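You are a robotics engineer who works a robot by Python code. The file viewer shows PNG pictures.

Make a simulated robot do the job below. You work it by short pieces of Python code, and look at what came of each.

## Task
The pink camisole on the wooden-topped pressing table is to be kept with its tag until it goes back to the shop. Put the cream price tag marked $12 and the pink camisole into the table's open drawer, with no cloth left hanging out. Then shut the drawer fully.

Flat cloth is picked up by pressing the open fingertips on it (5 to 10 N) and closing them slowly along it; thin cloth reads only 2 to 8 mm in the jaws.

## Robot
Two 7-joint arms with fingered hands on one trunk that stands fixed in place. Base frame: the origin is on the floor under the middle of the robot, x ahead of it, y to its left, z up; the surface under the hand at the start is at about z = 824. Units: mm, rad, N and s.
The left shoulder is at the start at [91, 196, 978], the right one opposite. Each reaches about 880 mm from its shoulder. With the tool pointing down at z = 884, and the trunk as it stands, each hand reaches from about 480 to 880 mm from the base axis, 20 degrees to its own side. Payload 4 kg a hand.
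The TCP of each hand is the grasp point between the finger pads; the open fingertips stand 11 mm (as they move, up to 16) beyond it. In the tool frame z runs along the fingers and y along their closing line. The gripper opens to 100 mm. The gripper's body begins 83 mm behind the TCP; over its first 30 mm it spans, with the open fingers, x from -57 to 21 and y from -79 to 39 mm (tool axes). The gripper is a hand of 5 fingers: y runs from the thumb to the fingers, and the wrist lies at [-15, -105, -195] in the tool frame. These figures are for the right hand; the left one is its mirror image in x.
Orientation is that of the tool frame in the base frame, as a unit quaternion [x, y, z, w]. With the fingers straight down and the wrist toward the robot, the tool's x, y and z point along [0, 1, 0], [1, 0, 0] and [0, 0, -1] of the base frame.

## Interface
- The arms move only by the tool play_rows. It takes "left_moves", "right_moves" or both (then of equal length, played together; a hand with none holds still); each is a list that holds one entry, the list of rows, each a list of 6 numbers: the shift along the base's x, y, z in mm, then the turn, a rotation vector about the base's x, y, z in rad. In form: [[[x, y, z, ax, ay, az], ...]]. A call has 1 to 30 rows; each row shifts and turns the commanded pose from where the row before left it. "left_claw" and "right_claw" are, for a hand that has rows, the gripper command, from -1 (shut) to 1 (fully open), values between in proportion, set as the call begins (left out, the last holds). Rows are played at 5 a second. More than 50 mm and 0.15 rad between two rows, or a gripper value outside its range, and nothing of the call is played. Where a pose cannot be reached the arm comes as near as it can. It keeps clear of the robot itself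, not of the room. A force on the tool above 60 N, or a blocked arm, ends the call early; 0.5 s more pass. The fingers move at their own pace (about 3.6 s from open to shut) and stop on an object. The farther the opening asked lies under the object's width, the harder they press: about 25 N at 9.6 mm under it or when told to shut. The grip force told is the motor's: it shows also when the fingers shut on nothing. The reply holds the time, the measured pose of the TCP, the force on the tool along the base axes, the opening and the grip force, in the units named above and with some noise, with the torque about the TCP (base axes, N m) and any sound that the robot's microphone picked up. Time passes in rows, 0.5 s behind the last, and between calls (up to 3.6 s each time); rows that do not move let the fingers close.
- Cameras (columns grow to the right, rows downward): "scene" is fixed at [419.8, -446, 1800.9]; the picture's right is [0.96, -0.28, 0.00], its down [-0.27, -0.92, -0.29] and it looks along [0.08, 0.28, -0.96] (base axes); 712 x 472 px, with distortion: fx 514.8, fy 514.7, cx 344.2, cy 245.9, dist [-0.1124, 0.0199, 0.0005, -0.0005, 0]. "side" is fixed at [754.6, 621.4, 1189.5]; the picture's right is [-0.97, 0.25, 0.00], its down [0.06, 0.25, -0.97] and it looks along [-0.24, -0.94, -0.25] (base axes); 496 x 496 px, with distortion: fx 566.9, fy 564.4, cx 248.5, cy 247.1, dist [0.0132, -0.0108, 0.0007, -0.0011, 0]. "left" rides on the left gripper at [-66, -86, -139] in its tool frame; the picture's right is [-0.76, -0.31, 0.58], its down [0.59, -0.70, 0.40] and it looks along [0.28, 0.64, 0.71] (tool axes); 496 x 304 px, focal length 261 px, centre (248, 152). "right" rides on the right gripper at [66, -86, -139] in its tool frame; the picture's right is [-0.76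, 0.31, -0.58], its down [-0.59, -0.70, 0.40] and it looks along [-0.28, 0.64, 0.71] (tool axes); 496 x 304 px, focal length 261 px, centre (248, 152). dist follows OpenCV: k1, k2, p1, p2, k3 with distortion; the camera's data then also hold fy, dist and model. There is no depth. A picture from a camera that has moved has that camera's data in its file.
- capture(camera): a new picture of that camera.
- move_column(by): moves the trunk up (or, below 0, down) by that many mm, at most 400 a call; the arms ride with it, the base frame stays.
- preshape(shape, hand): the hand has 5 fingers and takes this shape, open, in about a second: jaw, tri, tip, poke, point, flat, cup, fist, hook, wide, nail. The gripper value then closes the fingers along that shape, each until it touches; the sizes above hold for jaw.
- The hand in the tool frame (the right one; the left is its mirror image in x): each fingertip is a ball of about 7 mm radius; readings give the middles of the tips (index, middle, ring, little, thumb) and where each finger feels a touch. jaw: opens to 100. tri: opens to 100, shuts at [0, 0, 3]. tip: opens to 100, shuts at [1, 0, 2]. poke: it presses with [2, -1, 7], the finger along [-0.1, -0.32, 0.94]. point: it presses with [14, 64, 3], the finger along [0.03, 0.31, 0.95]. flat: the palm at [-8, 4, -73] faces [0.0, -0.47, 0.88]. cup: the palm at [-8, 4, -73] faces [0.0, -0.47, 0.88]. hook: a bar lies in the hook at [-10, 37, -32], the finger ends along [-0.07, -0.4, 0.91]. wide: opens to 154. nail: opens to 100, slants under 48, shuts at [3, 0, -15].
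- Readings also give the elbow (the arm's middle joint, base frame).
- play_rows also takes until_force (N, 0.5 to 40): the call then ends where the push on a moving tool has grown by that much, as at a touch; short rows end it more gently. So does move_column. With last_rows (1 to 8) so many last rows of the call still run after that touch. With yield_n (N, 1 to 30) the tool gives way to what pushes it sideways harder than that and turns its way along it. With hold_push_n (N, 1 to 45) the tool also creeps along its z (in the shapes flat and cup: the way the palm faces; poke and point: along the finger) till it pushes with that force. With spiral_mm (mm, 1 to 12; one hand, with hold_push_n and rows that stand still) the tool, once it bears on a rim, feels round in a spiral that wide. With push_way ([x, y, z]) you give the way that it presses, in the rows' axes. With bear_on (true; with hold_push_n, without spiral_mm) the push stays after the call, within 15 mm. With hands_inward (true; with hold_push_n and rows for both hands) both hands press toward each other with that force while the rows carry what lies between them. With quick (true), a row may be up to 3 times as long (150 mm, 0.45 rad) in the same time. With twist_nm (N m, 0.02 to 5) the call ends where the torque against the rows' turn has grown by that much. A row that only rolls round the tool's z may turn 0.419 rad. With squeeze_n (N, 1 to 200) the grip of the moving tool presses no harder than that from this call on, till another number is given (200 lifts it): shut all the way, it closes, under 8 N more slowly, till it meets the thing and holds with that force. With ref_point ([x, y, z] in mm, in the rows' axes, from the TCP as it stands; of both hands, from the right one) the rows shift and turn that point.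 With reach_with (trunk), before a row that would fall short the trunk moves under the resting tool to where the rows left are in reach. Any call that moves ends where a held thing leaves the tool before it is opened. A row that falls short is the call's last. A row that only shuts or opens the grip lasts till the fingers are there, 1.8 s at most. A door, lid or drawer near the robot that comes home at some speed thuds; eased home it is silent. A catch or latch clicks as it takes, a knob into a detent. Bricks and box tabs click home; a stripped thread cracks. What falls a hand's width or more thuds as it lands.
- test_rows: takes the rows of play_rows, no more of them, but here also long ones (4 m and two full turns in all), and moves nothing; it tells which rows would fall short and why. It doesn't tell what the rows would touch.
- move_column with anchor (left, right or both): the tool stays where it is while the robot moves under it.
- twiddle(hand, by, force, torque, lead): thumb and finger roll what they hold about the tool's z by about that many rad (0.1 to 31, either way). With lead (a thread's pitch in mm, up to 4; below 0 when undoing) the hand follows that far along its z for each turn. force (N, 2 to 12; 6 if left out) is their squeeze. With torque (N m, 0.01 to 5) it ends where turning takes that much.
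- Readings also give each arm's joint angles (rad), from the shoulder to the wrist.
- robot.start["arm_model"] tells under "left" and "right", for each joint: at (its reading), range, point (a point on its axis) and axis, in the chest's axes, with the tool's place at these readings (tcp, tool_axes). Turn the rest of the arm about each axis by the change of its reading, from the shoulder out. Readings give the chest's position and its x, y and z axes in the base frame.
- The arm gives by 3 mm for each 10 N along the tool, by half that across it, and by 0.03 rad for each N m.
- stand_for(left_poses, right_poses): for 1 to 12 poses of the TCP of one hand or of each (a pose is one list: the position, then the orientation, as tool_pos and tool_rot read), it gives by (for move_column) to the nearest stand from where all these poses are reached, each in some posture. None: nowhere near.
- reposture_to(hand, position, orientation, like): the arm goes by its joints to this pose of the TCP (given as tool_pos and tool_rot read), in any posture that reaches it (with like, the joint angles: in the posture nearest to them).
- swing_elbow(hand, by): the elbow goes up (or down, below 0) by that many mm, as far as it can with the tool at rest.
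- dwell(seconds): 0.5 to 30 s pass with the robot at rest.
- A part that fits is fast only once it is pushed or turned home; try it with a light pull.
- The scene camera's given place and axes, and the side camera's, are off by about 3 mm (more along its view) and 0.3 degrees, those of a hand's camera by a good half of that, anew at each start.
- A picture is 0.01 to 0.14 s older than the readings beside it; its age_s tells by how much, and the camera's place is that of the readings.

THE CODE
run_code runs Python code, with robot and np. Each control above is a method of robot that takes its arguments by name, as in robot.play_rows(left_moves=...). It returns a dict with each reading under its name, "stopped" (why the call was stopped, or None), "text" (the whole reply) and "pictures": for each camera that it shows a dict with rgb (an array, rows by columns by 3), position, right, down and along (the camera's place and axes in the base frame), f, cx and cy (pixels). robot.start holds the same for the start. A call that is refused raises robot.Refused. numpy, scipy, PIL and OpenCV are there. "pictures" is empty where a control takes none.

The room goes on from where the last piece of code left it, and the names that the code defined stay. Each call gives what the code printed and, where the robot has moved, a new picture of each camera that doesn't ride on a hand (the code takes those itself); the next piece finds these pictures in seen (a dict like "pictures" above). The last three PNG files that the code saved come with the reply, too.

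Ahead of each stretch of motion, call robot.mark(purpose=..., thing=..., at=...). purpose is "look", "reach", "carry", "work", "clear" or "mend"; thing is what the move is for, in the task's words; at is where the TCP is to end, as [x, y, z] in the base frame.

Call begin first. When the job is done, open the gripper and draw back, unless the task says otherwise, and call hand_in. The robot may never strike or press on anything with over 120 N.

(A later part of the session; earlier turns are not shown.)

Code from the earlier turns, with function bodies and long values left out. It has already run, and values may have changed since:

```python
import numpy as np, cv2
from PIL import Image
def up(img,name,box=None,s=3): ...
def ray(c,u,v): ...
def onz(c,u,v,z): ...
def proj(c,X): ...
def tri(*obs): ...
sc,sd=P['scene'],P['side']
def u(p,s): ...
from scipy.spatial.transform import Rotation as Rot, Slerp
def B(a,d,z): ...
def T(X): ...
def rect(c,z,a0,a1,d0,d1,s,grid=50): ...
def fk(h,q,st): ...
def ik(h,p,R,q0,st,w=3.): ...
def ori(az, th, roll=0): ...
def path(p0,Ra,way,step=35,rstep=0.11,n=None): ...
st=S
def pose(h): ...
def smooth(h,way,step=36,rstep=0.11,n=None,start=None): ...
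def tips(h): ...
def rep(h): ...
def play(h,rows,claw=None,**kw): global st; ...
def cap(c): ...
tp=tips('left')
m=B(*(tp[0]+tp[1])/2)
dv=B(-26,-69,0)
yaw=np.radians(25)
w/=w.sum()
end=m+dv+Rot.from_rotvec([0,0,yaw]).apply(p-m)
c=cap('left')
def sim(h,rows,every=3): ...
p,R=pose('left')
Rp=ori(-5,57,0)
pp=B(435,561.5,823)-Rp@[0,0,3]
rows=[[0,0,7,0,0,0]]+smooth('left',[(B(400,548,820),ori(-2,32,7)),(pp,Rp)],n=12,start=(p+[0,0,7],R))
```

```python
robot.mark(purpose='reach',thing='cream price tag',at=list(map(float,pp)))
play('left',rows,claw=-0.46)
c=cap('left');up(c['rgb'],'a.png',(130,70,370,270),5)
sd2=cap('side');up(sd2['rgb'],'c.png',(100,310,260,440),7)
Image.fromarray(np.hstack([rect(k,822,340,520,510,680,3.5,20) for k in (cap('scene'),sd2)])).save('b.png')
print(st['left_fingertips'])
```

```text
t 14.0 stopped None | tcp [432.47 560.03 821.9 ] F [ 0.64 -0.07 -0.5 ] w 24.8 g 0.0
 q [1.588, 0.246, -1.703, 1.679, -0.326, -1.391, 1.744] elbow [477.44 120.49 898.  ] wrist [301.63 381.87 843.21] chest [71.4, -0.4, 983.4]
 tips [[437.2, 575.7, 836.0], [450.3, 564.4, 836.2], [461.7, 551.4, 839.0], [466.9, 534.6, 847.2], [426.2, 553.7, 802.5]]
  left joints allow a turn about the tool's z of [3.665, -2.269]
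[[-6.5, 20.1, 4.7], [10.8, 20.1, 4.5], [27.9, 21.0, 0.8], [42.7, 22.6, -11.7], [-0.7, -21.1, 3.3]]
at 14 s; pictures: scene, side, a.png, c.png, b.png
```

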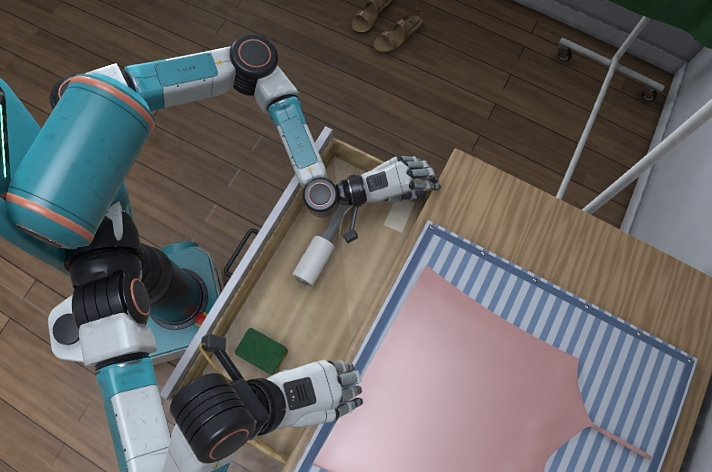

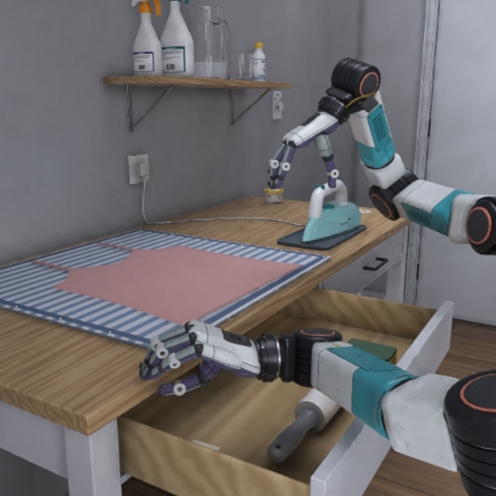

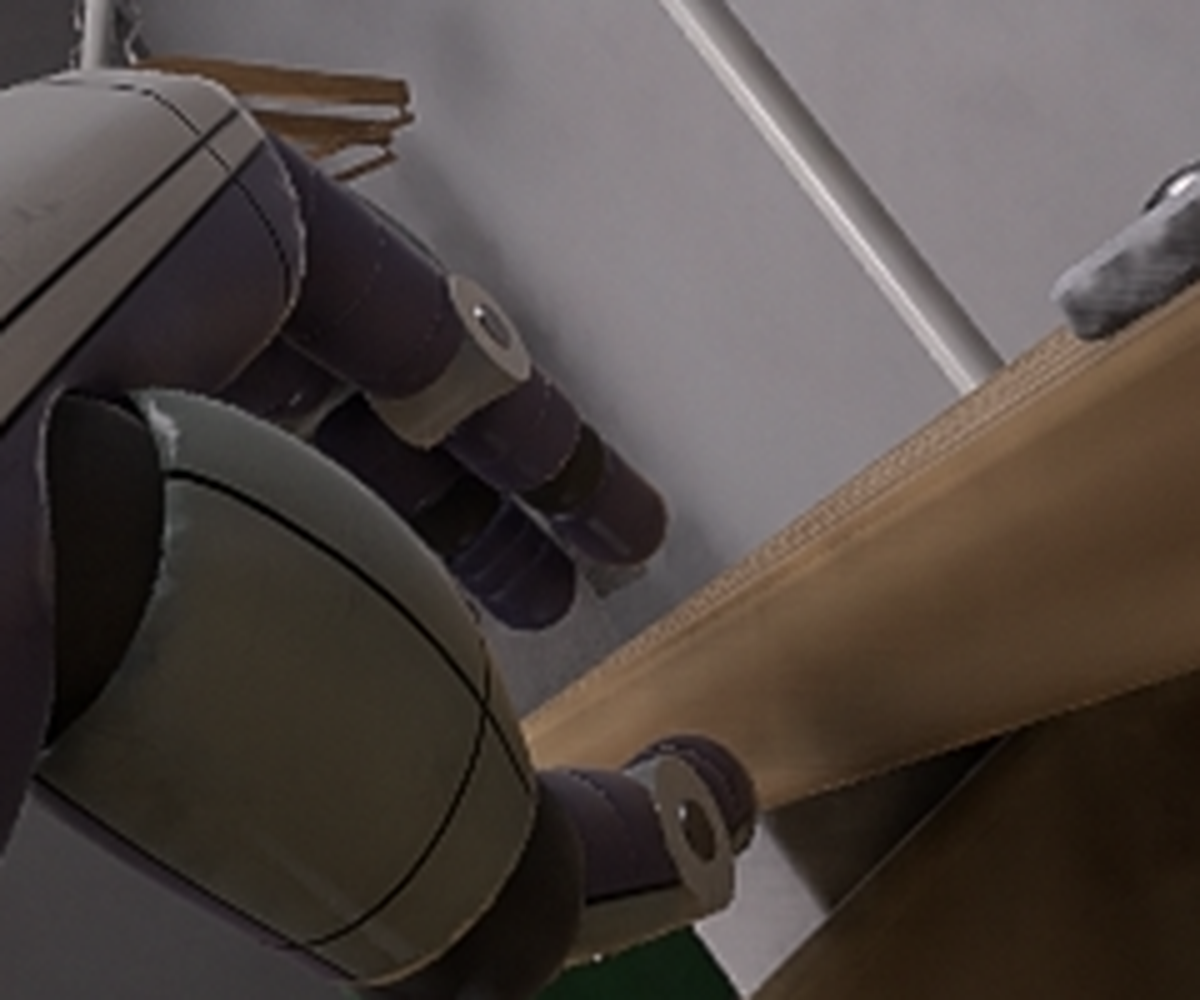

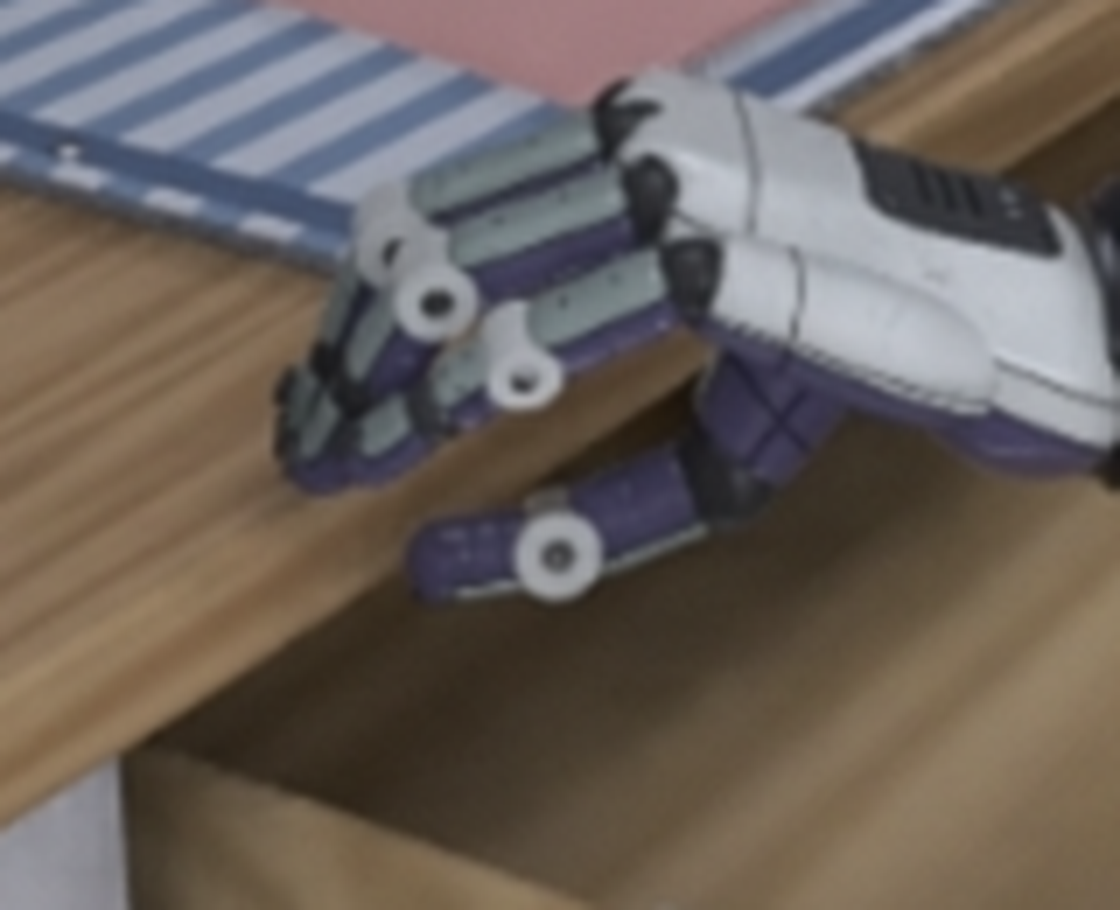

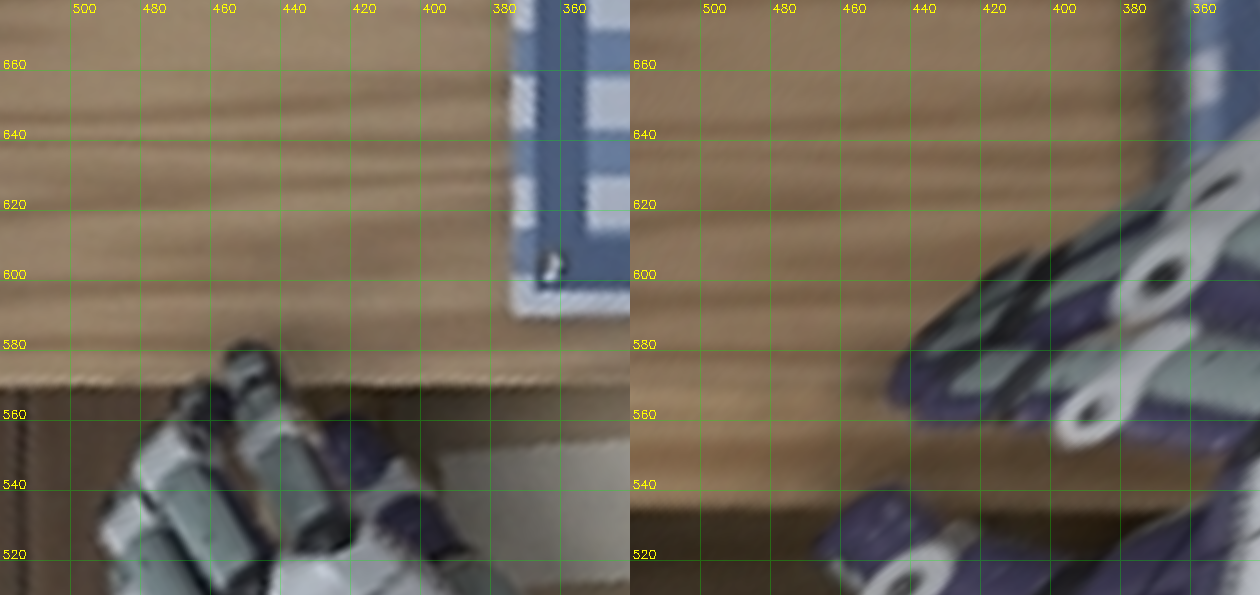

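```python
for pt in ((1092,803),(1133,808),(1160,779),(1129,776)): print(T(onz(sd,*u(pt,3),737)))
for pt in ((1195,1230),(1262,1245),(1308,1155),(1252,1140)): print(T(onz(sd,*u(pt,3),737)))
rowsL=smooth('left',[(B(420,500,885),ori(-12,52)),(B(420,330,895),ori(-40,50)),(B(410,250,870),ori(-52,50)),(B(390,235,810),ori(-55,52))])
sim('left',rowsL,2)
Rg=ori(-42,0);pg=B(66,855,858)
rowsR=smooth('right',[(B(45,790,950),ori(-32,0)),(pg,Rg)])
sim('right',rowsR,2)
```

```text
[-487.41  584.79  737.  ]
[-491.17  547.08  737.  ]
[-599.19  555.52  737.  ]
[-594.31  584.87  737.  ]
[202.54 288.13 737.  ]
[199.51 255.75 737.  ]
[ 94.88 257.42 737.  ]
[ 93.26 288.06 737.  ]
0 [430. 553. 833.] [ 1.61  0.27 -1.69  1.73 -0.3  -1.39  1.72] 0.0 el [481. 115. 907.] j5 [440. 210. 886.] wr [303. 373. 855.] ax6 [ 0.15 -0.06 -0.99]
2 [421. 515. 879.] [ 1.69  0.4  -1.64  1.95 -0.16 -1.38  1.64] 0.0 el [508.  80. 938.] j5 [459. 173. 927.] wr [309. 327. 912.] ax6 [ 0.06 -0.04 -1.  ]
4 [420. 457. 890.] [ 1.73  0.64 -1.64  2.18 -0.12 -1.2   1.63] 0.0 el [537.   4. 953.] j5 [489.  98. 943.] wr [341. 253. 929.] ax6 [ 0.04 -0.05 -1.  ]
6 [420. 386. 894.] [ 1.75  0.95 -1.66  2.36 -0.13 -0.88  1.63] 0.0 el [ 546. -100.  963.] j5 [510.  -1. 952.] wr [382. 171. 936.] ax6 [ 0.05 -0.05 -1.  ]
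8 [420. 316. 894.] [ 1.75  1.25 -1.66  2.45 -0.17 -0.47  1.65] 0.0 el [ 522. -202.  968.] j5 [509. -98. 956.] wr [423.  99. 939.] ax6 [ 0.07 -0.06 -1.  ]
10 [411. 251. 871.] [ 1.37  1.49 -1.37  2.46 -0.85 -0.1   2.22] 0.8 el [ 481. -276.  960.] j5 [ 491. -172.  942.] wr [450.  38. 917.] ax6 [ 0.61  0.02 -0.8 ]
12 [394. 236. 823.] [ 1.28  1.5  -1.5   2.44 -1.79 -0.24  2.99] 0.1 el [ 478. -280.  953.] j5 [ 486. -181.  916.] wr [445.  23. 862.] ax6 [ 0.98  0.16 -0.15]
13 [390. 235. 810.] [ 1.26  1.48 -1.52  2.42 -1.84 -0.27  3.  ] 0.0 el [ 480. -277.  948.] j5 [ 487. -179.  908.] wr [443.  23. 847.] ax6 [ 0.97  0.17 -0.14]
every row is in reach
left fingertips at the last pose, as now bent (base frame): [[446.0, 95.0, 824.0], [460.0, 105.0, 824.0], [472.0, 115.0, 827.0], [480.0, 132.0, 837.0], [436.0, 120.0, 793.0]]
0 [ -17.  571. 1032.] [ 0.3   1.52  0.86  2.06  1.66 -1.84  0.49] 0.0 el [-304.  460.  987.] j5 [-248.  492. 1071.] wr [-100.  505. 1227.] ax6 [-0.38  0.88  0.28]
2 [  -1.  631. 1025.] [ 0.21  1.62  0.77  1.93  1.56 -1.69  0.5 ] 0.0 el [-301.  461. 1015.] j5 [-238.  508. 1087.] wr [ -76.  555. 1220.] ax6 [-0.48  0.83  0.29]
4 [  17.  695. 1004.] [ 0.07  1.74  0.7   1.78  1.5  -1.5   0.57] 0.0 el [-287.  465. 1049.] j5 [-220.  528. 1103.] wr [ -46.  610. 1199.] ax6 [-0.54  0.78  0.32]
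6 [ 33. 751. 976.] [-0.1   1.86  0.65  1.63  1.47 -1.33  0.68] 0.0 el [-261.  475. 1079.] j5 [-194.  550. 1114.] wr [ -16.  657. 1170.] ax6 [-0.56  0.73  0.38]
8 [ 48. 799. 942.] [-0.29  1.97  0.63  1.48  1.46 -1.19  0.8 ] 0.0 el [-225.  490. 1097.] j5 [-161.  572. 1117.] wr [  12.  699. 1137.] ax6 [-0.57  0.7   0.43]
10 [ 60. 839. 890.] [-0.49  2.06  0.62  1.35  1.47 -1.05  0.9 ] 0.0 el [-187.  507. 1095.] j5 [-128.  595. 1100.] wr [  35.  735. 1085.] ax6 [-0.55  0.69  0.47]
12 [ 66. 855. 858.] [-0.59  2.1   0.62  1.28  1.47 -0.99  0.97] 0.0 el [-167.  516. 1089.] j5 [-111.  606. 1086.] wr [  45.  751. 1053.] ax6 [-0.53  0.69  0.5 ]
every row is in reach
right fingertips at the last pose, as now bent (base frame): [[697.0, -591.0, 859.0], [687.0, -605.0, 855.0], [676.0, -617.0, 859.0], [663.0, -626.0, 880.0], [609.0, -519.0, 856.0]]
at 14 s; pictures: scene, side
```

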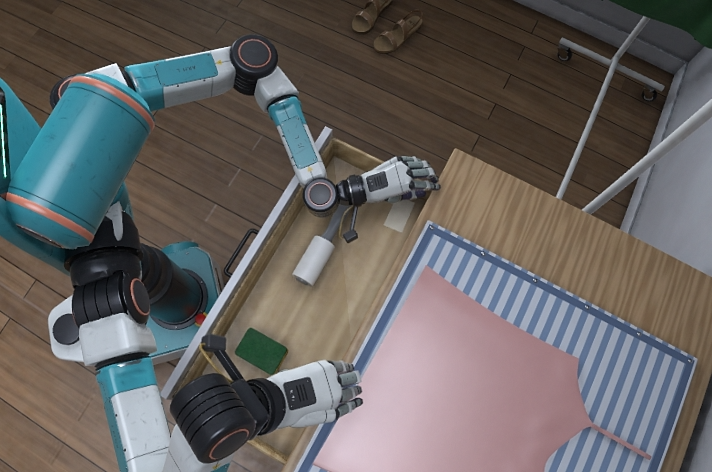

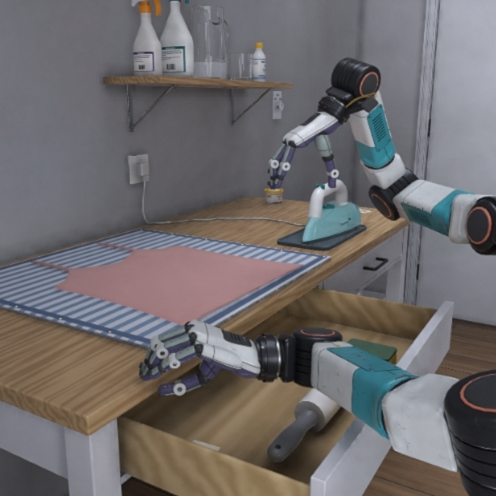

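```python
pl=B(520,400,1080)
rowsL=smooth('left',[(B(435,520,890),ori(-8,48)),(pl,ori(-25,20))])
print(robot.test_rows(left_moves=[rowsL])['text'])
robot.mark(purpose='clear',thing='cream price tag',at=list(map(float,pl)))
play('left',rowsL)
robot.mark(purpose='reach',thing='pink camisole',at=list(map(float,B(66,855,838))))
rowsR=smooth('right',[(B(45,790,950),ori(-32,0)),(pg,Rg)])
play('right',rowsR)
c=cap('right');up(c['rgb'],'a.png',s=2.5)
Image.fromarray(rect(cap('scene'),697,-300,620,200,750,1.5)).save('b.png')
Image.fromarray(rect(sd,830,-300,420,550,1250,1.2)).save('c.png')
```

```text
every row is in reach
left fingertips at the last pose, as now bent (base frame): [[666.0, 72.0, 1084.0], [673.0, 88.0, 1084.0], [680.0, 102.0, 1087.0], [685.0, 118.0, 1100.0], [633.0, 94.0, 1071.0]]
t 16.7 stopped None | tcp [ 520.5   401.85 1083.  ] F [ 0.28  0.14 -0.2 ] w 24.8 g 0.1
 q [2.164, 0.719, -1.299, 1.669, 1.361, -1.196, 0.6] elbow [ 528.56  -35.43 1081.5 ] wrist [ 477.93  240.12 1231.36] chest [71.5, -0.9, 982.8]
 tips [[521.3, 423.3, 1085.4], [537.6, 417.4, 1085.6], [553.5, 411.3, 1089.4], [566.5, 403.7, 1101.7], [513.5, 384.5, 1072.7]]
  left joints allow a turn about the tool's z of [1.92, -2.443]
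t 20.3 stopped None | tcp [ 68.17 855.74 859.9 ] F [-0.14  0.42 -0.1 ] w 99.6 g 0.0
 q [-0.571, 2.126, 0.586, 1.274, 1.494, -0.981, 0.965] elbow [-163.27  515.27 1092.9 ] wrist [  48.06  750.47 1056.47] chest [71.3, -0.1, 982.8]
 tips [[77.4, 909.7, 859.8], [59.5, 913.9, 855.7], [43.4, 913.7, 860.8], [28.2, 910.7, 881.2], [65.4, 797.8, 857.2]]
  right joints allow a turn about the tool's z of [1.222, -1.396]
at 20 s; pictures: scene, side, a.png, b.png, c.png
```

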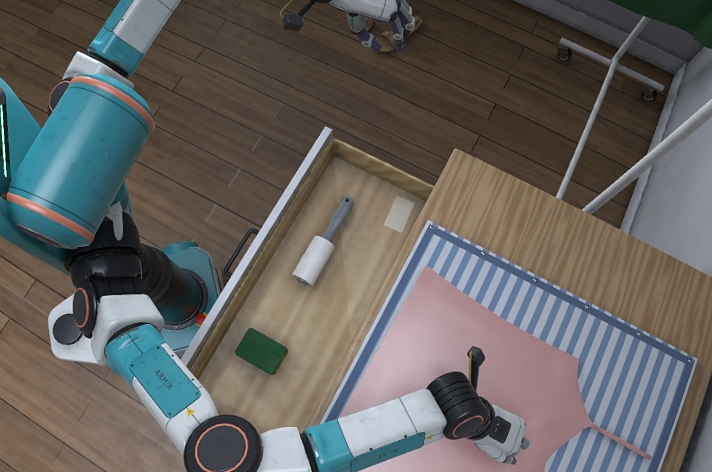

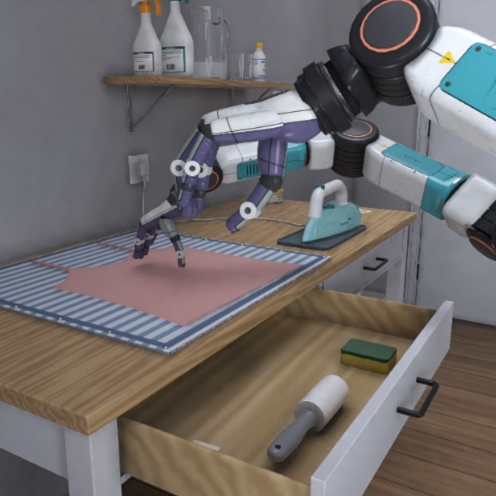

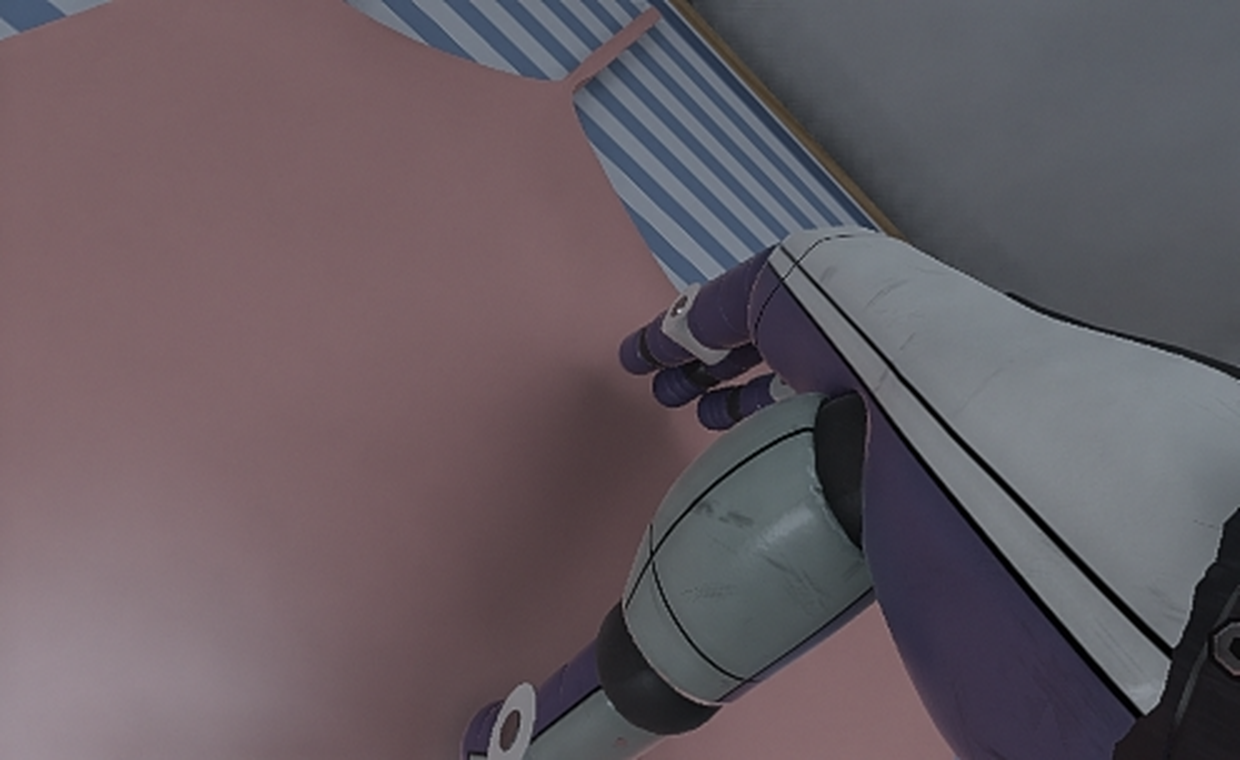

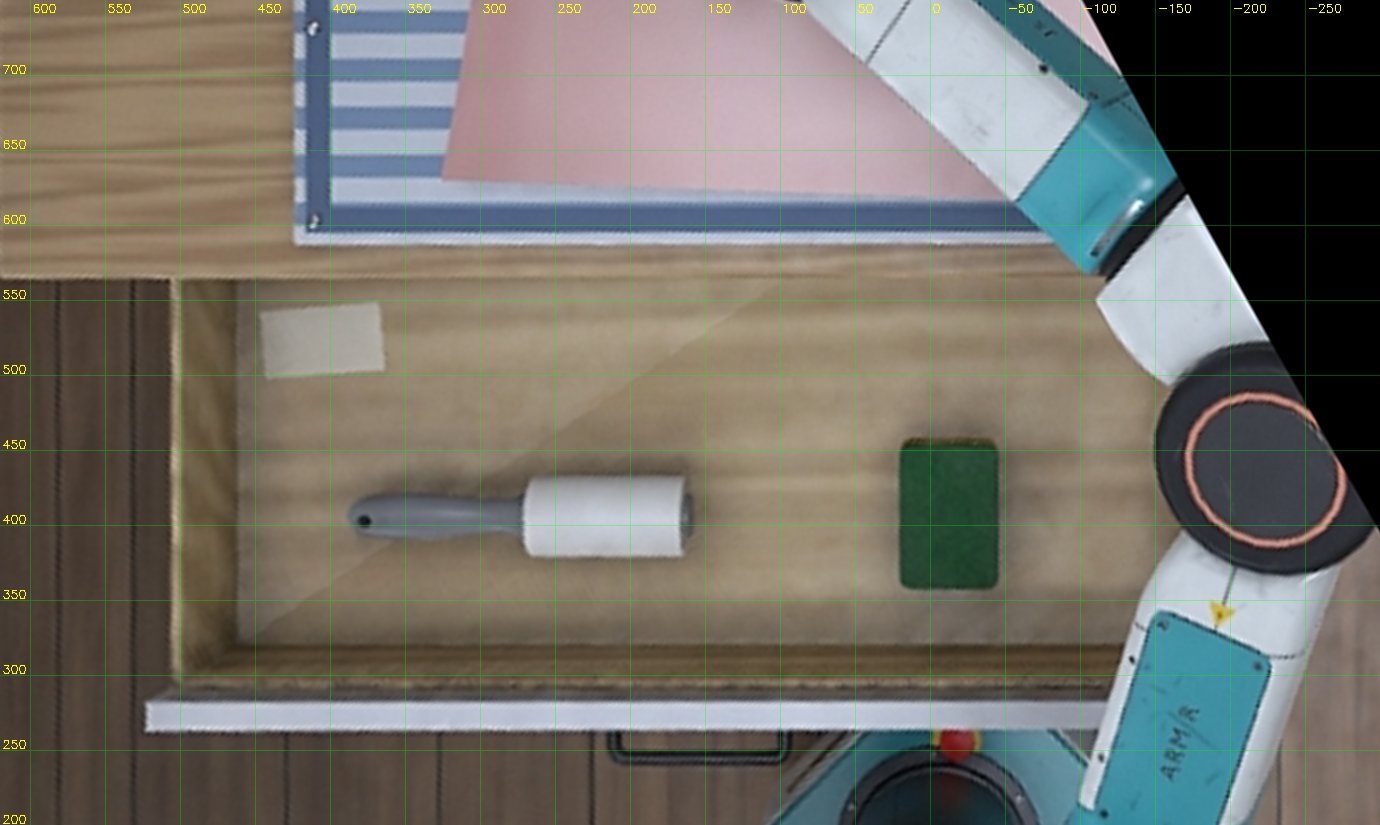

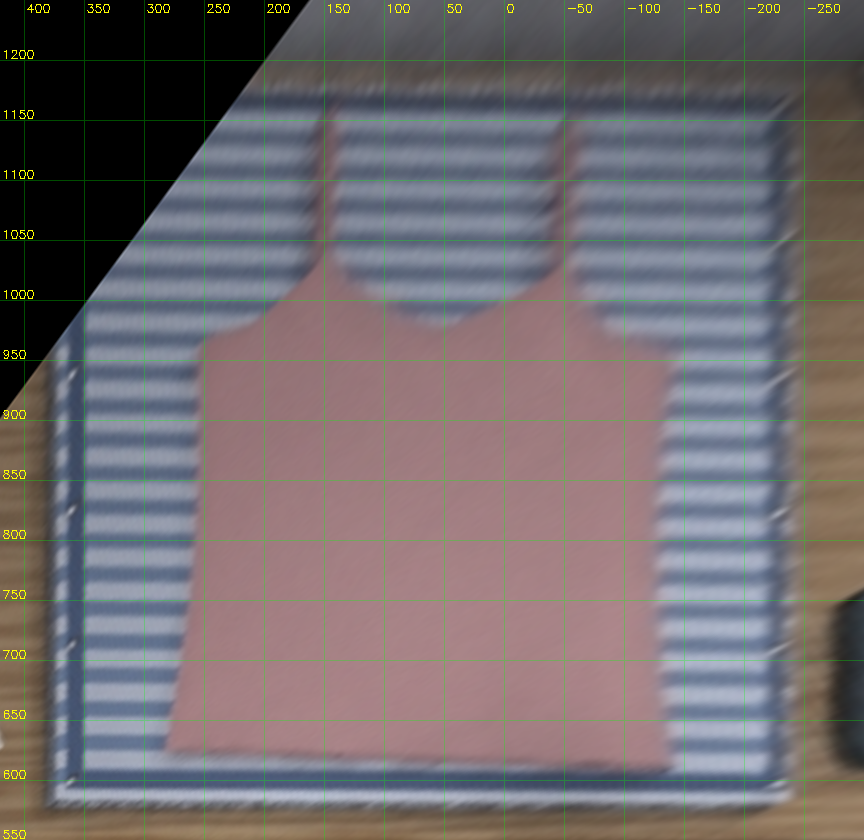

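```python
play('right',[[0,0,-5,0,0,0]]*3+[[0,0,-2.5,0,0,0]]*6,until_force=5.0)
if st['stopped']:
    play('right',[[0]*6]*20,claw=-1,hold_push_n=7)
print(st['right_fingertips'])
c=cap('right');up(c['rgb'],'a.png',s=2.5)
```

```text
t 22.4 stopped stopped in row 8 (right hand): the force on the tool changed by as much as was asked; the commanded pose now lies on the row's line, as far along as the tool got | tcp [ 67.46 855.6  840.8 ] F [0.78 0.64 2.2 ] w 99.9 g 0.0
 q [-0.6, 2.119, 0.574, 1.286, 1.475, -0.946, 0.993] elbow [-160.23  516.61 1089.2 ] wrist [  47.08  750.88 1036.2 ] chest [71.1, 0.0, 982.7]
 tips [[76.6, 909.6, 840.7], [58.8, 913.7, 836.6], [42.7, 913.6, 841.7], [27.5, 910.5, 862.1], [64.7, 797.7, 838.1]]
  right joints allow a turn about the tool's z of [1.222, -1.396]
  stopped in row 8 (right hand) the force on the tool changed by as much as was asked; the commanded pose now lies on the row's line, as far along as the tool got
t 31.4 stopped None | tcp [ 66.47 855.88 842.9 ] F [0.42 1.7  6.4 ] w 0.0 g 25.1
 q [-0.595, 2.119, 0.574, 1.288, 1.471, -0.946, 0.993] elbow [-162.35  518.87 1085.5 ] wrist [  47.19  749.83 1038.68] chest [70.8, 0.2, 982.8]
 tips [[69.0, 864.0, 840.8], [54.2, 860.0, 836.8], [39.1, 857.2, 842.2], [24.4, 859.3, 856.4], [67.7, 847.0, 840.8]]
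  left_mean force [-0.07, -0.02, -0.09]
  right_mean force [0.42, -1.13, 7.41]
  right joints allow a turn about the tool's z of [1.222, -1.396]
[[2.1, 8.2, 2.1], [-12.5, 3.4, 6.1], [-27.4, -0.2, 0.7], [-42.2, 1.1, -13.4], [1.7, -8.8, 2.1]]
at 31 s; pictures: scene, side, a.png
```

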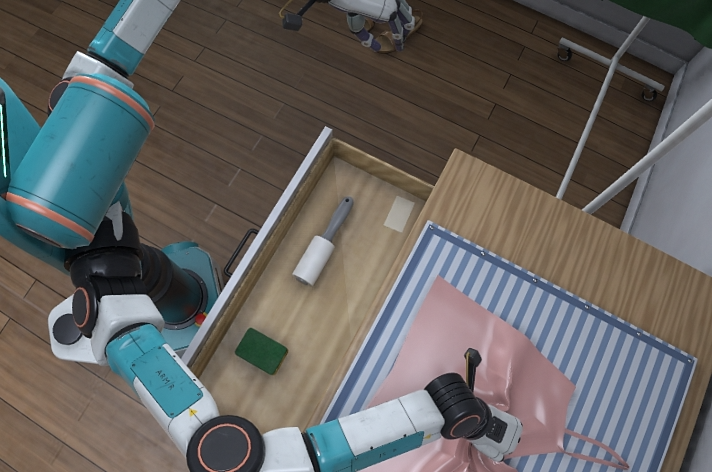

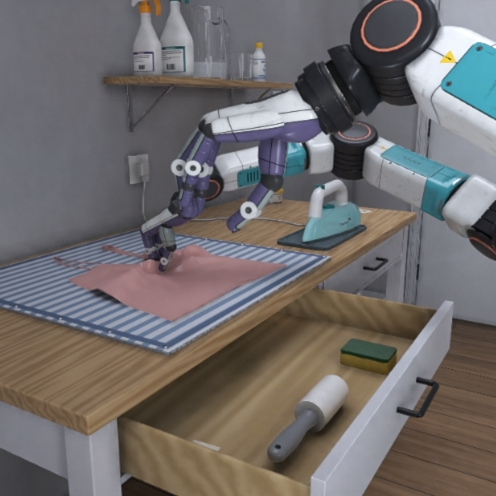

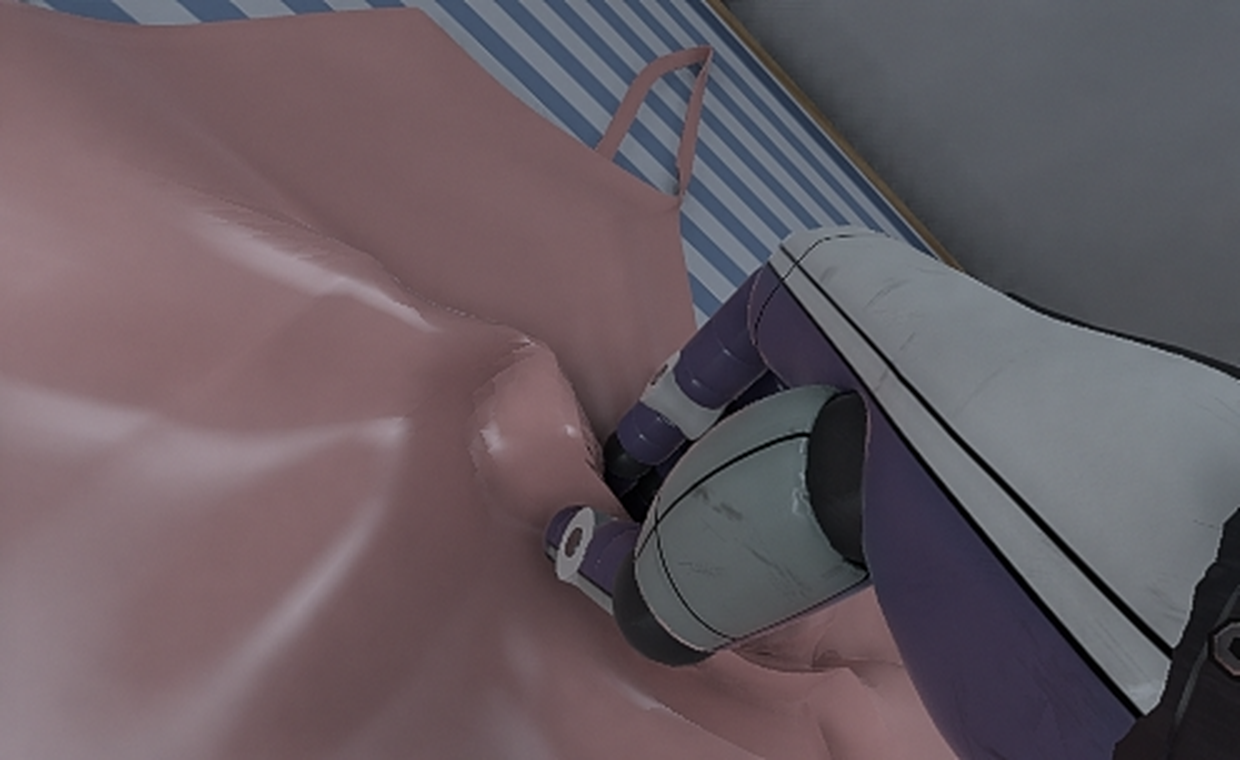

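```python
wayA=[(B(66,850,900),ori(-42,0)),(B(60,770,1160),ori(-30,20))]
wayB=[(B(30,450,1180),ori(-10,35))]
wayC=[(B(10,470,1030),ori(-5,30)),(B(130,495,860),ori(0,15)),(B(260,500,745),ori(5,5))]
rows=smooth('right',wayA+wayB+wayC,step=48,n=30)
sim('right',rows,2)
```

```text
0 [ 66. 855. 857.] [-0.57  2.12  0.58  1.28  1.49 -0.97  0.97] 0.0 el [-164.  514. 1093.] j5 [-109.  604. 1089.] wr [  46.  750. 1052.] ax6 [-0.53  0.69  0.5 ]
2 [ 66. 846. 929.] [-0.44  2.12  0.6   1.29  1.5  -1.08  0.9 ] 0.0 el [-175.  502. 1114.] j5 [-118.  591. 1125.] wr [  42.  735. 1120.] ax6 [-0.57  0.65  0.49]
4 [  64.  827. 1031.] [-0.25  2.13  0.64  1.33  1.48 -1.17  0.82] 0.0 el [-193.  482. 1140.] j5 [-135.  565. 1171.] wr [  30.  699. 1209.] ax6 [-0.61  0.6   0.51]
6 [  62.  800. 1122.] [-0.11  2.15  0.68  1.34  1.48 -1.23  0.74] 0.0 el [-205.  463. 1162.] j5 [-148.  537. 1211.] wr [  16.  656. 1284.] ax6 [-0.64  0.56  0.52]
8 [  60.  765. 1161.] [ 0.02  2.1   0.7   1.48  1.42 -1.25  0.75] 0.0 el [-233.  449. 1160.] j5 [-171.  513. 1216.] wr [   0.  609. 1307.] ax6 [-0.61  0.55  0.57]
10 [  54.  682. 1170.] [ 0.23  1.97  0.72  1.79  1.37 -1.38  0.82] 0.0 el [-276.  438. 1129.] j5 [-205.  480. 1196.] wr [ -24.  523. 1304.] ax6 [-0.52  0.57  0.64]
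12 [  46.  567. 1176.] [ 0.42  1.88  0.81  2.11  1.44 -1.56  0.94] 0.0 el [-303.  427. 1105.] j5 [-229.  434. 1181.] wr [ -50.  408. 1297.] ax6 [-0.39  0.57  0.73]
14 [  37.  473. 1179.] [ 0.57  1.87  0.92  2.29  1.6  -1.64  1.04] 0.0 el [-318.  413. 1102.] j5 [-247.  392. 1178.] wr [ -78.  317. 1288.] ax6 [-0.28  0.53  0.8 ]
16 [  26.  451. 1171.] [ 0.62  1.8   0.96  2.35  1.66 -1.66  1.  ] 0.0 el [-323.  419. 1079.] j5 [-259.  391. 1158.] wr [-101.  301. 1273.] ax6 [-0.28  0.54  0.8 ]
18 [  13.  464. 1076.] [ 0.6   1.46  0.97  2.51  1.61 -1.8   0.9 ] 11.5 el [-304.  459.  974.] j5 [-252.  432. 1062.] wr [-120.  334. 1201.] ax6 [-0.28  0.64  0.71]
20 [ 19. 476. 991.] [ 0.46  1.22  0.95  2.51  1.56 -1.84  0.71] 38.7 el [-282.  463.  890.] j5 [-236.  457.  985.] wr [-119.  393. 1154.] ax6 [-0.3   0.8   0.51]
22 [ 70. 488. 921.] [ 0.36  1.23  0.63  2.51  1.36 -1.64  0.73] 45.4 el [-282.  460.  884.] j5 [-210.  471.  960.] wr [ -51.  433. 1101.] ax6 [-0.21  0.86  0.47]
24 [133. 495. 857.] [ 0.07  1.69  0.36  2.51  1.11 -1.12  1.11] 30.0 el [-289.  468. 1026.] j5 [-184.  478. 1034.] wr [  28.  437. 1037.] ax6 [0.14 0.76 0.63]
26 [193. 499. 798.] [-0.43  2.03  0.53  2.5   0.73 -0.99  1.59] 0.0 el [-201.  502. 1092.] j5 [-102.  494. 1055.] wr [ 82. 417. 972.] ax6 [0.52 0.45 0.73]
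28 [248. 500. 753.] [-0.67  2.26  0.64  2.32  0.71 -0.91  1.71] 0.0 el [-113.  522. 1102.] j5 [ -21.  511. 1050.] wr [144. 431. 937.] ax6 [0.64 0.37 0.67]
29 [260. 500. 745.] [-0.71  2.31  0.66  2.28  0.72 -0.89  1.71] 0.0 el [ -96.  523. 1101.] j5 [  -5.  513. 1047.] wr [157. 433. 930.] ax6 [0.66 0.36 0.66]
right hand would fall short: row 19, 20, 21, 22, 23, 24, 25, 26, 27, 28, 29, 30 (row 19: joint 4 at its end (1 is at the shoulder); short by 25.0 mm and 0.017 rad; another posture of the arm reaches the last pose; with reach_with the robot looks for a place from which the rows are in reach)
right fingertips at the last pose, as now bent (base frame): [[545.0, -167.0, 740.0], [543.0, -181.0, 735.0], [540.0, -196.0, 740.0], [542.0, -212.0, 754.0], [528.0, -168.0, 738.0]]
at 31 s; pictures: scene, side
```

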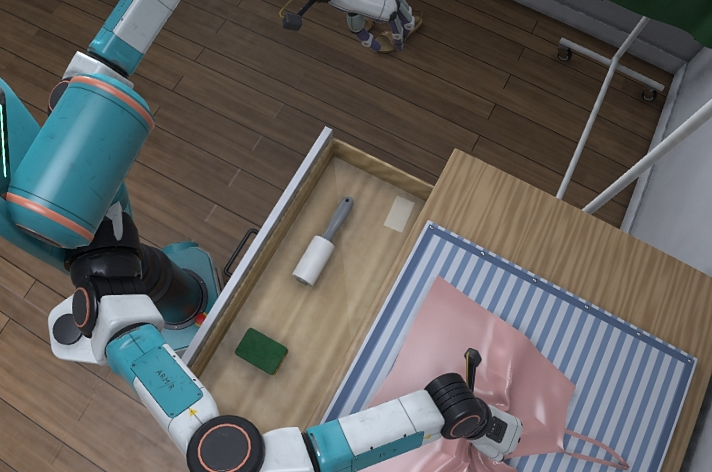

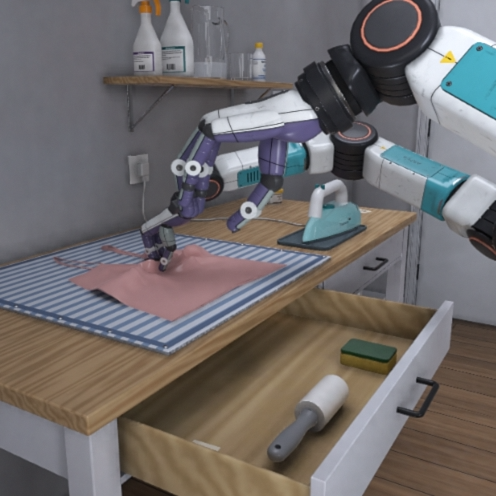

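```python
for name,way in {
'plusA':[(B(66,850,900),ori(-42,0)),(B(60,770,1160),ori(-25,12)),(B(60,450,1180),ori(5,20)),(B(50,470,1030),ori(15,8)),(B(160,495,860),ori(15,0)),(B(290,500,745),ori(10,0))],
'plusA2':[(B(66,850,900),ori(-42,0)),(B(60,770,1160),ori(-30,12)),(B(110,450,1180),ori(-10,20)),(B(110,470,1030),ori(-10,0)),(B(200,495,860),ori(-10,-8)),(B(320,500,745),ori(-10,0))],
'minusA':[(B(66,850,900),ori(-42,0)),(B(100,770,1160),ori(-30,12)),(B(290,450,1180),ori(-15,20)),(B(290,470,1030),ori(-10,8)),(B(170,495,860),ori(15,0)),(B(50,500,745),ori(35,0))]}.items():
    print(name);sim('right',smooth('right',way,step=48,n=30),3)
```

```text
plusA
0 [ 66. 855. 857.] [-0.57  2.12  0.58  1.28  1.49 -0.97  0.97] 0.0 el [-164.  514. 1093.] j5 [-109.  604. 1088.] wr [  46.  750. 1052.] ax6 [-0.53  0.69  0.5 ]
3 [ 65. 838. 978.] [-0.36  2.13  0.63  1.28  1.54 -1.13  0.8 ] 0.0 el [-181.  494. 1127.] j5 [-125.  582. 1148.] wr [  34.  725. 1167.] ax6 [-0.62  0.63  0.46]
6 [  61.  801. 1120.] [-0.17  2.18  0.73  1.21  1.62 -1.28  0.57] 0.0 el [-190.  467. 1166.] j5 [-141.  546. 1216.] wr [  10.  677. 1297.] ax6 [-0.71  0.59  0.38]
9 [  60.  734. 1166.] [ 0.02  2.1   0.77  1.42  1.61 -1.34  0.54] 0.0 el [-233.  449. 1160.] j5 [-177.  512. 1224.] wr [ -16.  607. 1331.] ax6 [-0.65  0.66  0.39]
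12 [  60.  571. 1176.] [ 0.3   1.95  0.87  1.89  1.69 -1.53  0.7 ] 0.0 el [-287.  429. 1127.] j5 [-219.  452. 1205.] wr [ -46.  455. 1333.] ax6 [-0.39  0.77  0.51]
15 [  60.  453. 1180.] [ 0.43  1.92  0.99  2.1   1.9  -1.56  0.77] 0.0 el [-305.  417. 1119.] j5 [-238.  409. 1201.] wr [ -73.  355. 1328.] ax6 [-0.19  0.79  0.58]
18 [  52.  463. 1080.] [ 0.38  1.67  0.93  2.27  1.89 -1.59  0.65] 0.0 el [-308.  449. 1039.] j5 [-239.  447. 1120.] wr [ -75.  398. 1250.] ax6 [-0.1   0.89  0.45]
21 [ 77. 482. 957.] [ 0.22  1.49  0.76  2.43  1.67 -1.5   0.61] 0.0 el [-303.  461.  972.] j5 [-219.  470. 1036.] wr [ -35.  434. 1142.] ax6 [-0.04  0.92  0.38]
24 [163. 495. 856.] [-0.2   1.87  0.6   2.39  1.38 -1.    0.87] 0.0 el [-252.  481. 1076.] j5 [-146.  492. 1074.] wr [  65.  455. 1051.] ax6 [0.2  0.87 0.46]
27 [255. 500. 770.] [-0.66  2.24  0.72  2.24  1.01 -0.82  1.35] 0.0 el [-120.  520. 1103.] j5 [ -22.  518. 1062.] wr [159. 454. 965.] ax6 [0.53 0.61 0.59]
29 [290. 500. 745.] [-0.78  2.35  0.77  2.14  0.95 -0.82  1.46] 0.0 el [ -73.  526. 1094.] j5 [  22.  521. 1047.] wr [195. 452. 940.] ax6 [0.59 0.54 0.6 ]
every row is in reach
right fingertips at the last pose, as now bent (base frame): [[566.0, -145.0, 739.0], [564.0, -159.0, 735.0], [563.0, -175.0, 740.0], [568.0, -190.0, 754.0], [549.0, -147.0, 739.0]]
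plusA2
0 [ 66. 855. 857.] [-0.57  2.12  0.58  1.28  1.49 -0.97  0.97] 0.0 el [-164.  515. 1093.] j5 [-109.  604. 1088.] wr [  46.  750. 1051.] ax6 [-0.53  0.69  0.5 ]
3 [ 65. 838. 976.] [-0.37  2.13  0.63  1.28  1.53 -1.14  0.83] 0.0 el [-179.  495. 1128.] j5 [-123.  582. 1149.] wr [  37.  725. 1165.] ax6 [-0.62  0.63  0.47]
6 [  61.  802. 1118.] [-0.17  2.2   0.71  1.22  1.59 -1.29  0.65] 0.0 el [-186.  466. 1169.] j5 [-135.  545. 1219.] wr [  19.  675. 1295.] ax6 [-0.7   0.57  0.43]
9 [  63.  738. 1165.] [ 0.01  2.15  0.74  1.42  1.57 -1.36  0.67] 0.0 el [-223.  445. 1172.] j5 [-164.  509. 1233.] wr [   3.  603. 1331.] ax6 [-0.63  0.62  0.47]
12 [  87.  581. 1175.] [ 0.25  2.09  0.81  1.88  1.63 -1.51  0.92] 0.0 el [-265.  418. 1168.] j5 [-186.  441. 1235.] wr [   6.  447. 1333.] ax6 [-0.35  0.69  0.63]
15 [ 109.  456. 1180.] [ 0.36  2.16  0.94  2.1   1.8  -1.53  1.09] 0.0 el [-273.  389. 1189.] j5 [-188.  380. 1252.] wr [   6.  328. 1329.] ax6 [-0.12  0.66  0.74]
18 [ 110.  461. 1097.] [ 0.28  2.08  0.87  2.2   1.85 -1.51  1.11] 0.0 el [-270.  415. 1166.] j5 [-178.  411. 1218.] wr [  23.  363. 1277.] ax6 [-0.    0.78  0.63]
21 [127. 480. 967.] [ 0.08  2.01  0.72  2.35  1.69 -1.38  1.21] 0.0 el [-254.  451. 1135.] j5 [-151.  454. 1158.] wr [  60.  411. 1167.] ax6 [0.15 0.84 0.52]
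24 [200. 495. 860.] [-0.32  2.23  0.69  2.27  1.49 -1.1   1.4 ] 0.0 el [-159.  484. 1158.] j5 [ -55.  487. 1138.] wr [ 143.  440. 1068.] ax6 [0.36 0.8  0.48]
27 [286. 500. 771.] [-0.67  2.49  0.73  2.15  1.11 -0.99  1.78] 0.0 el [ -42.  507. 1136.] j5 [  51.  498. 1088.] wr [217. 428. 970.] ax6 [0.63 0.54 0.56]
29 [320. 500. 745.] [-0.8   2.57  0.79  2.06  1.02 -1.01  1.85] 0.0 el [  -5.  511. 1113.] j5 [  87.  500. 1062.] wr [247. 422. 940.] ax6 [0.67 0.47 0.58]
every row is in reach
right fingertips at the last pose, as now bent (base frame): [[588.0, -126.0, 739.0], [582.0, -140.0, 735.0], [575.0, -154.0, 740.0], [574.0, -170.0, 754.0], [571.0, -123.0, 739.0]]
minusA
0 [ 66. 855. 858.] [-0.57  2.12  0.58  1.28  1.49 -0.97  0.97] 0.0 el [-164.  514. 1093.] j5 [-109.  604. 1089.] wr [  46.  750. 1052.] ax6 [-0.53  0.69  0.5 ]
3 [ 69. 836. 984.] [-0.36  2.15  0.63  1.27  1.54 -1.15  0.82] 0.0 el [-176.  494. 1131.] j5 [-120.  580. 1154.] wr [  41.  723. 1173.] ax6 [-0.62  0.63  0.47]
6 [  87.  797. 1128.] [-0.21  2.26  0.73  1.19  1.62 -1.28  0.67] 0.0 el [-167.  466. 1180.] j5 [-114.  542. 1230.] wr [  44.  668. 1304.] ax6 [-0.68  0.59  0.44]
9 [ 124.  726. 1166.] [-0.08  2.27  0.76  1.41  1.6  -1.32  0.78] 0.0 el [-185.  445. 1196.] j5 [-116.  505. 1251.] wr [  64.  590. 1332.] ax6 [-0.54  0.64  0.54]
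12 [ 211.  579. 1175.] [ 0.01  2.41  0.86  1.72  1.65 -1.37  1.12] 0.0 el [-166.  409. 1238.] j5 [ -74.  432. 1285.] wr [ 136.  442. 1333.] ax6 [-0.2   0.67  0.72]
15 [ 283.  461. 1180.] [-0.12  2.57  1.16  1.8   1.63 -1.49  1.34] 0.1 el [-108.  400. 1259.] j5 [ -11.  387. 1299.] wr [ 193.  324. 1330.] ax6 [0.06 0.59 0.81]
18 [ 290.  460. 1107.] [-0.24  2.49  1.19  1.93  1.61 -1.44  1.38] 0.0 el [-104.  434. 1231.] j5 [  -4.  418. 1261.] wr [ 198.  345. 1273.] ax6 [0.18 0.63 0.75]
21 [270. 479. 971.] [-0.41  2.3   1.08  2.16  1.47 -1.24  1.33] 0.0 el [-131.  484. 1168.] j5 [ -26.  473. 1176.] wr [ 176.  399. 1155.] ax6 [0.32 0.69 0.66]
24 [176. 494. 867.] [-0.47  1.86  0.93  2.37  1.37 -1.11  0.89] 0.0 el [-238.  495. 1058.] j5 [-132.  501. 1065.] wr [  78.  452. 1061.] ax6 [0.21 0.86 0.47]
27 [ 84. 500. 774.] [-0.58  1.36  0.86  2.43  1.38 -1.06  0.2 ] 0.0 el [-332.  427.  930.] j5 [-234.  466.  941.] wr [-21. 486. 969.] ax6 [-0.11  0.99  0.12]
29 [ 50. 500. 745.] [-0.63  1.21  0.87  2.4   1.44 -1.07 -0.09] 0.0 el [-353.  389.  899.] j5 [-263.  443.  909.] wr [-56. 496. 940.] ax6 [-0.24  0.97 -0.05]
every row is in reach
right fingertips at the last pose, as now bent (base frame): [[394.0, -312.0, 739.0], [399.0, -325.0, 735.0], [404.0, -340.0, 740.0], [415.0, -352.0, 754.0], [380.0, -321.0, 739.0]]
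at 31 s; pictures: scene, side
```

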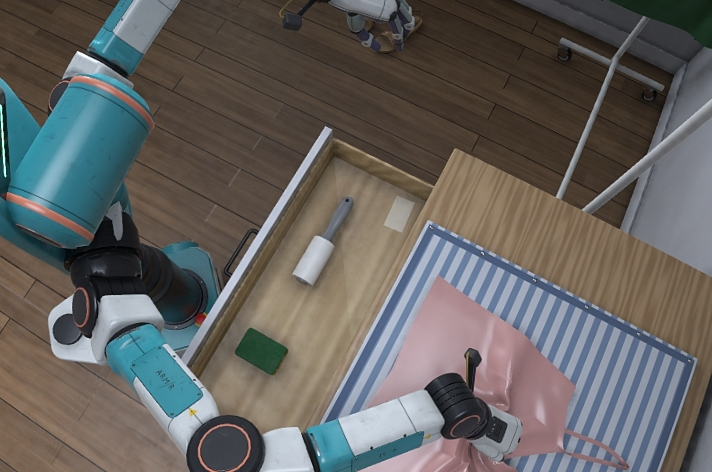

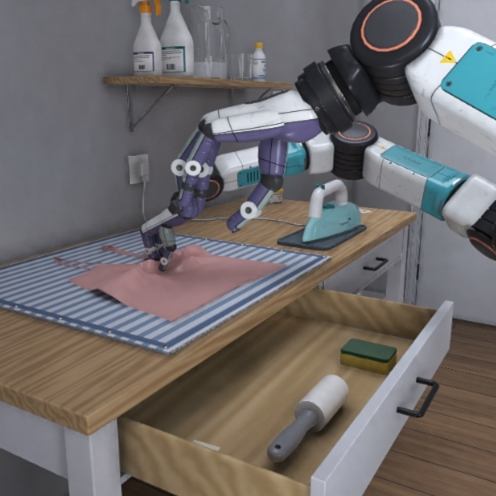

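```python
robot.mark(purpose='carry',thing='pink camisole',at=list(map(float,B(290,500,745))))
play('right',smooth('right',[(B(66,850,900),ori(-42,0)),(B(62,770,1120),ori(-30,8)),(B(60,680,1170),ori(-20,12))],step=26))
c=cap('right');up(c['rgb'],'a.png',s=2.5)
up(cap('side')['rgb'],'b.png',s=2.5)
```

```text
t 35.5 stopped None | tcp [  59.47  677.62 1164.6 ] F [ 0.    0.14 -0.5 ] w 0.0 g 24.8
 q [0.15, 2.08, 0.733, 1.599, 1.627, -1.438, 0.654] elbow [-251.31  433.32 1161.3 ] wrist [ -13.65  553.69 1334.8 ] chest [71.3, -0.2, 982.8]
 tips [[65.4, 686.6, 1164.5], [50.0, 687.0, 1159.3], [34.5, 688.9, 1163.9], [20.4, 693.6, 1178.0], [60.8, 671.4, 1161.5]]
  right joints allow a turn about the tool's z of [1.571, -1.745]
at 36 s; pictures: scene, side, a.png, b.png
```

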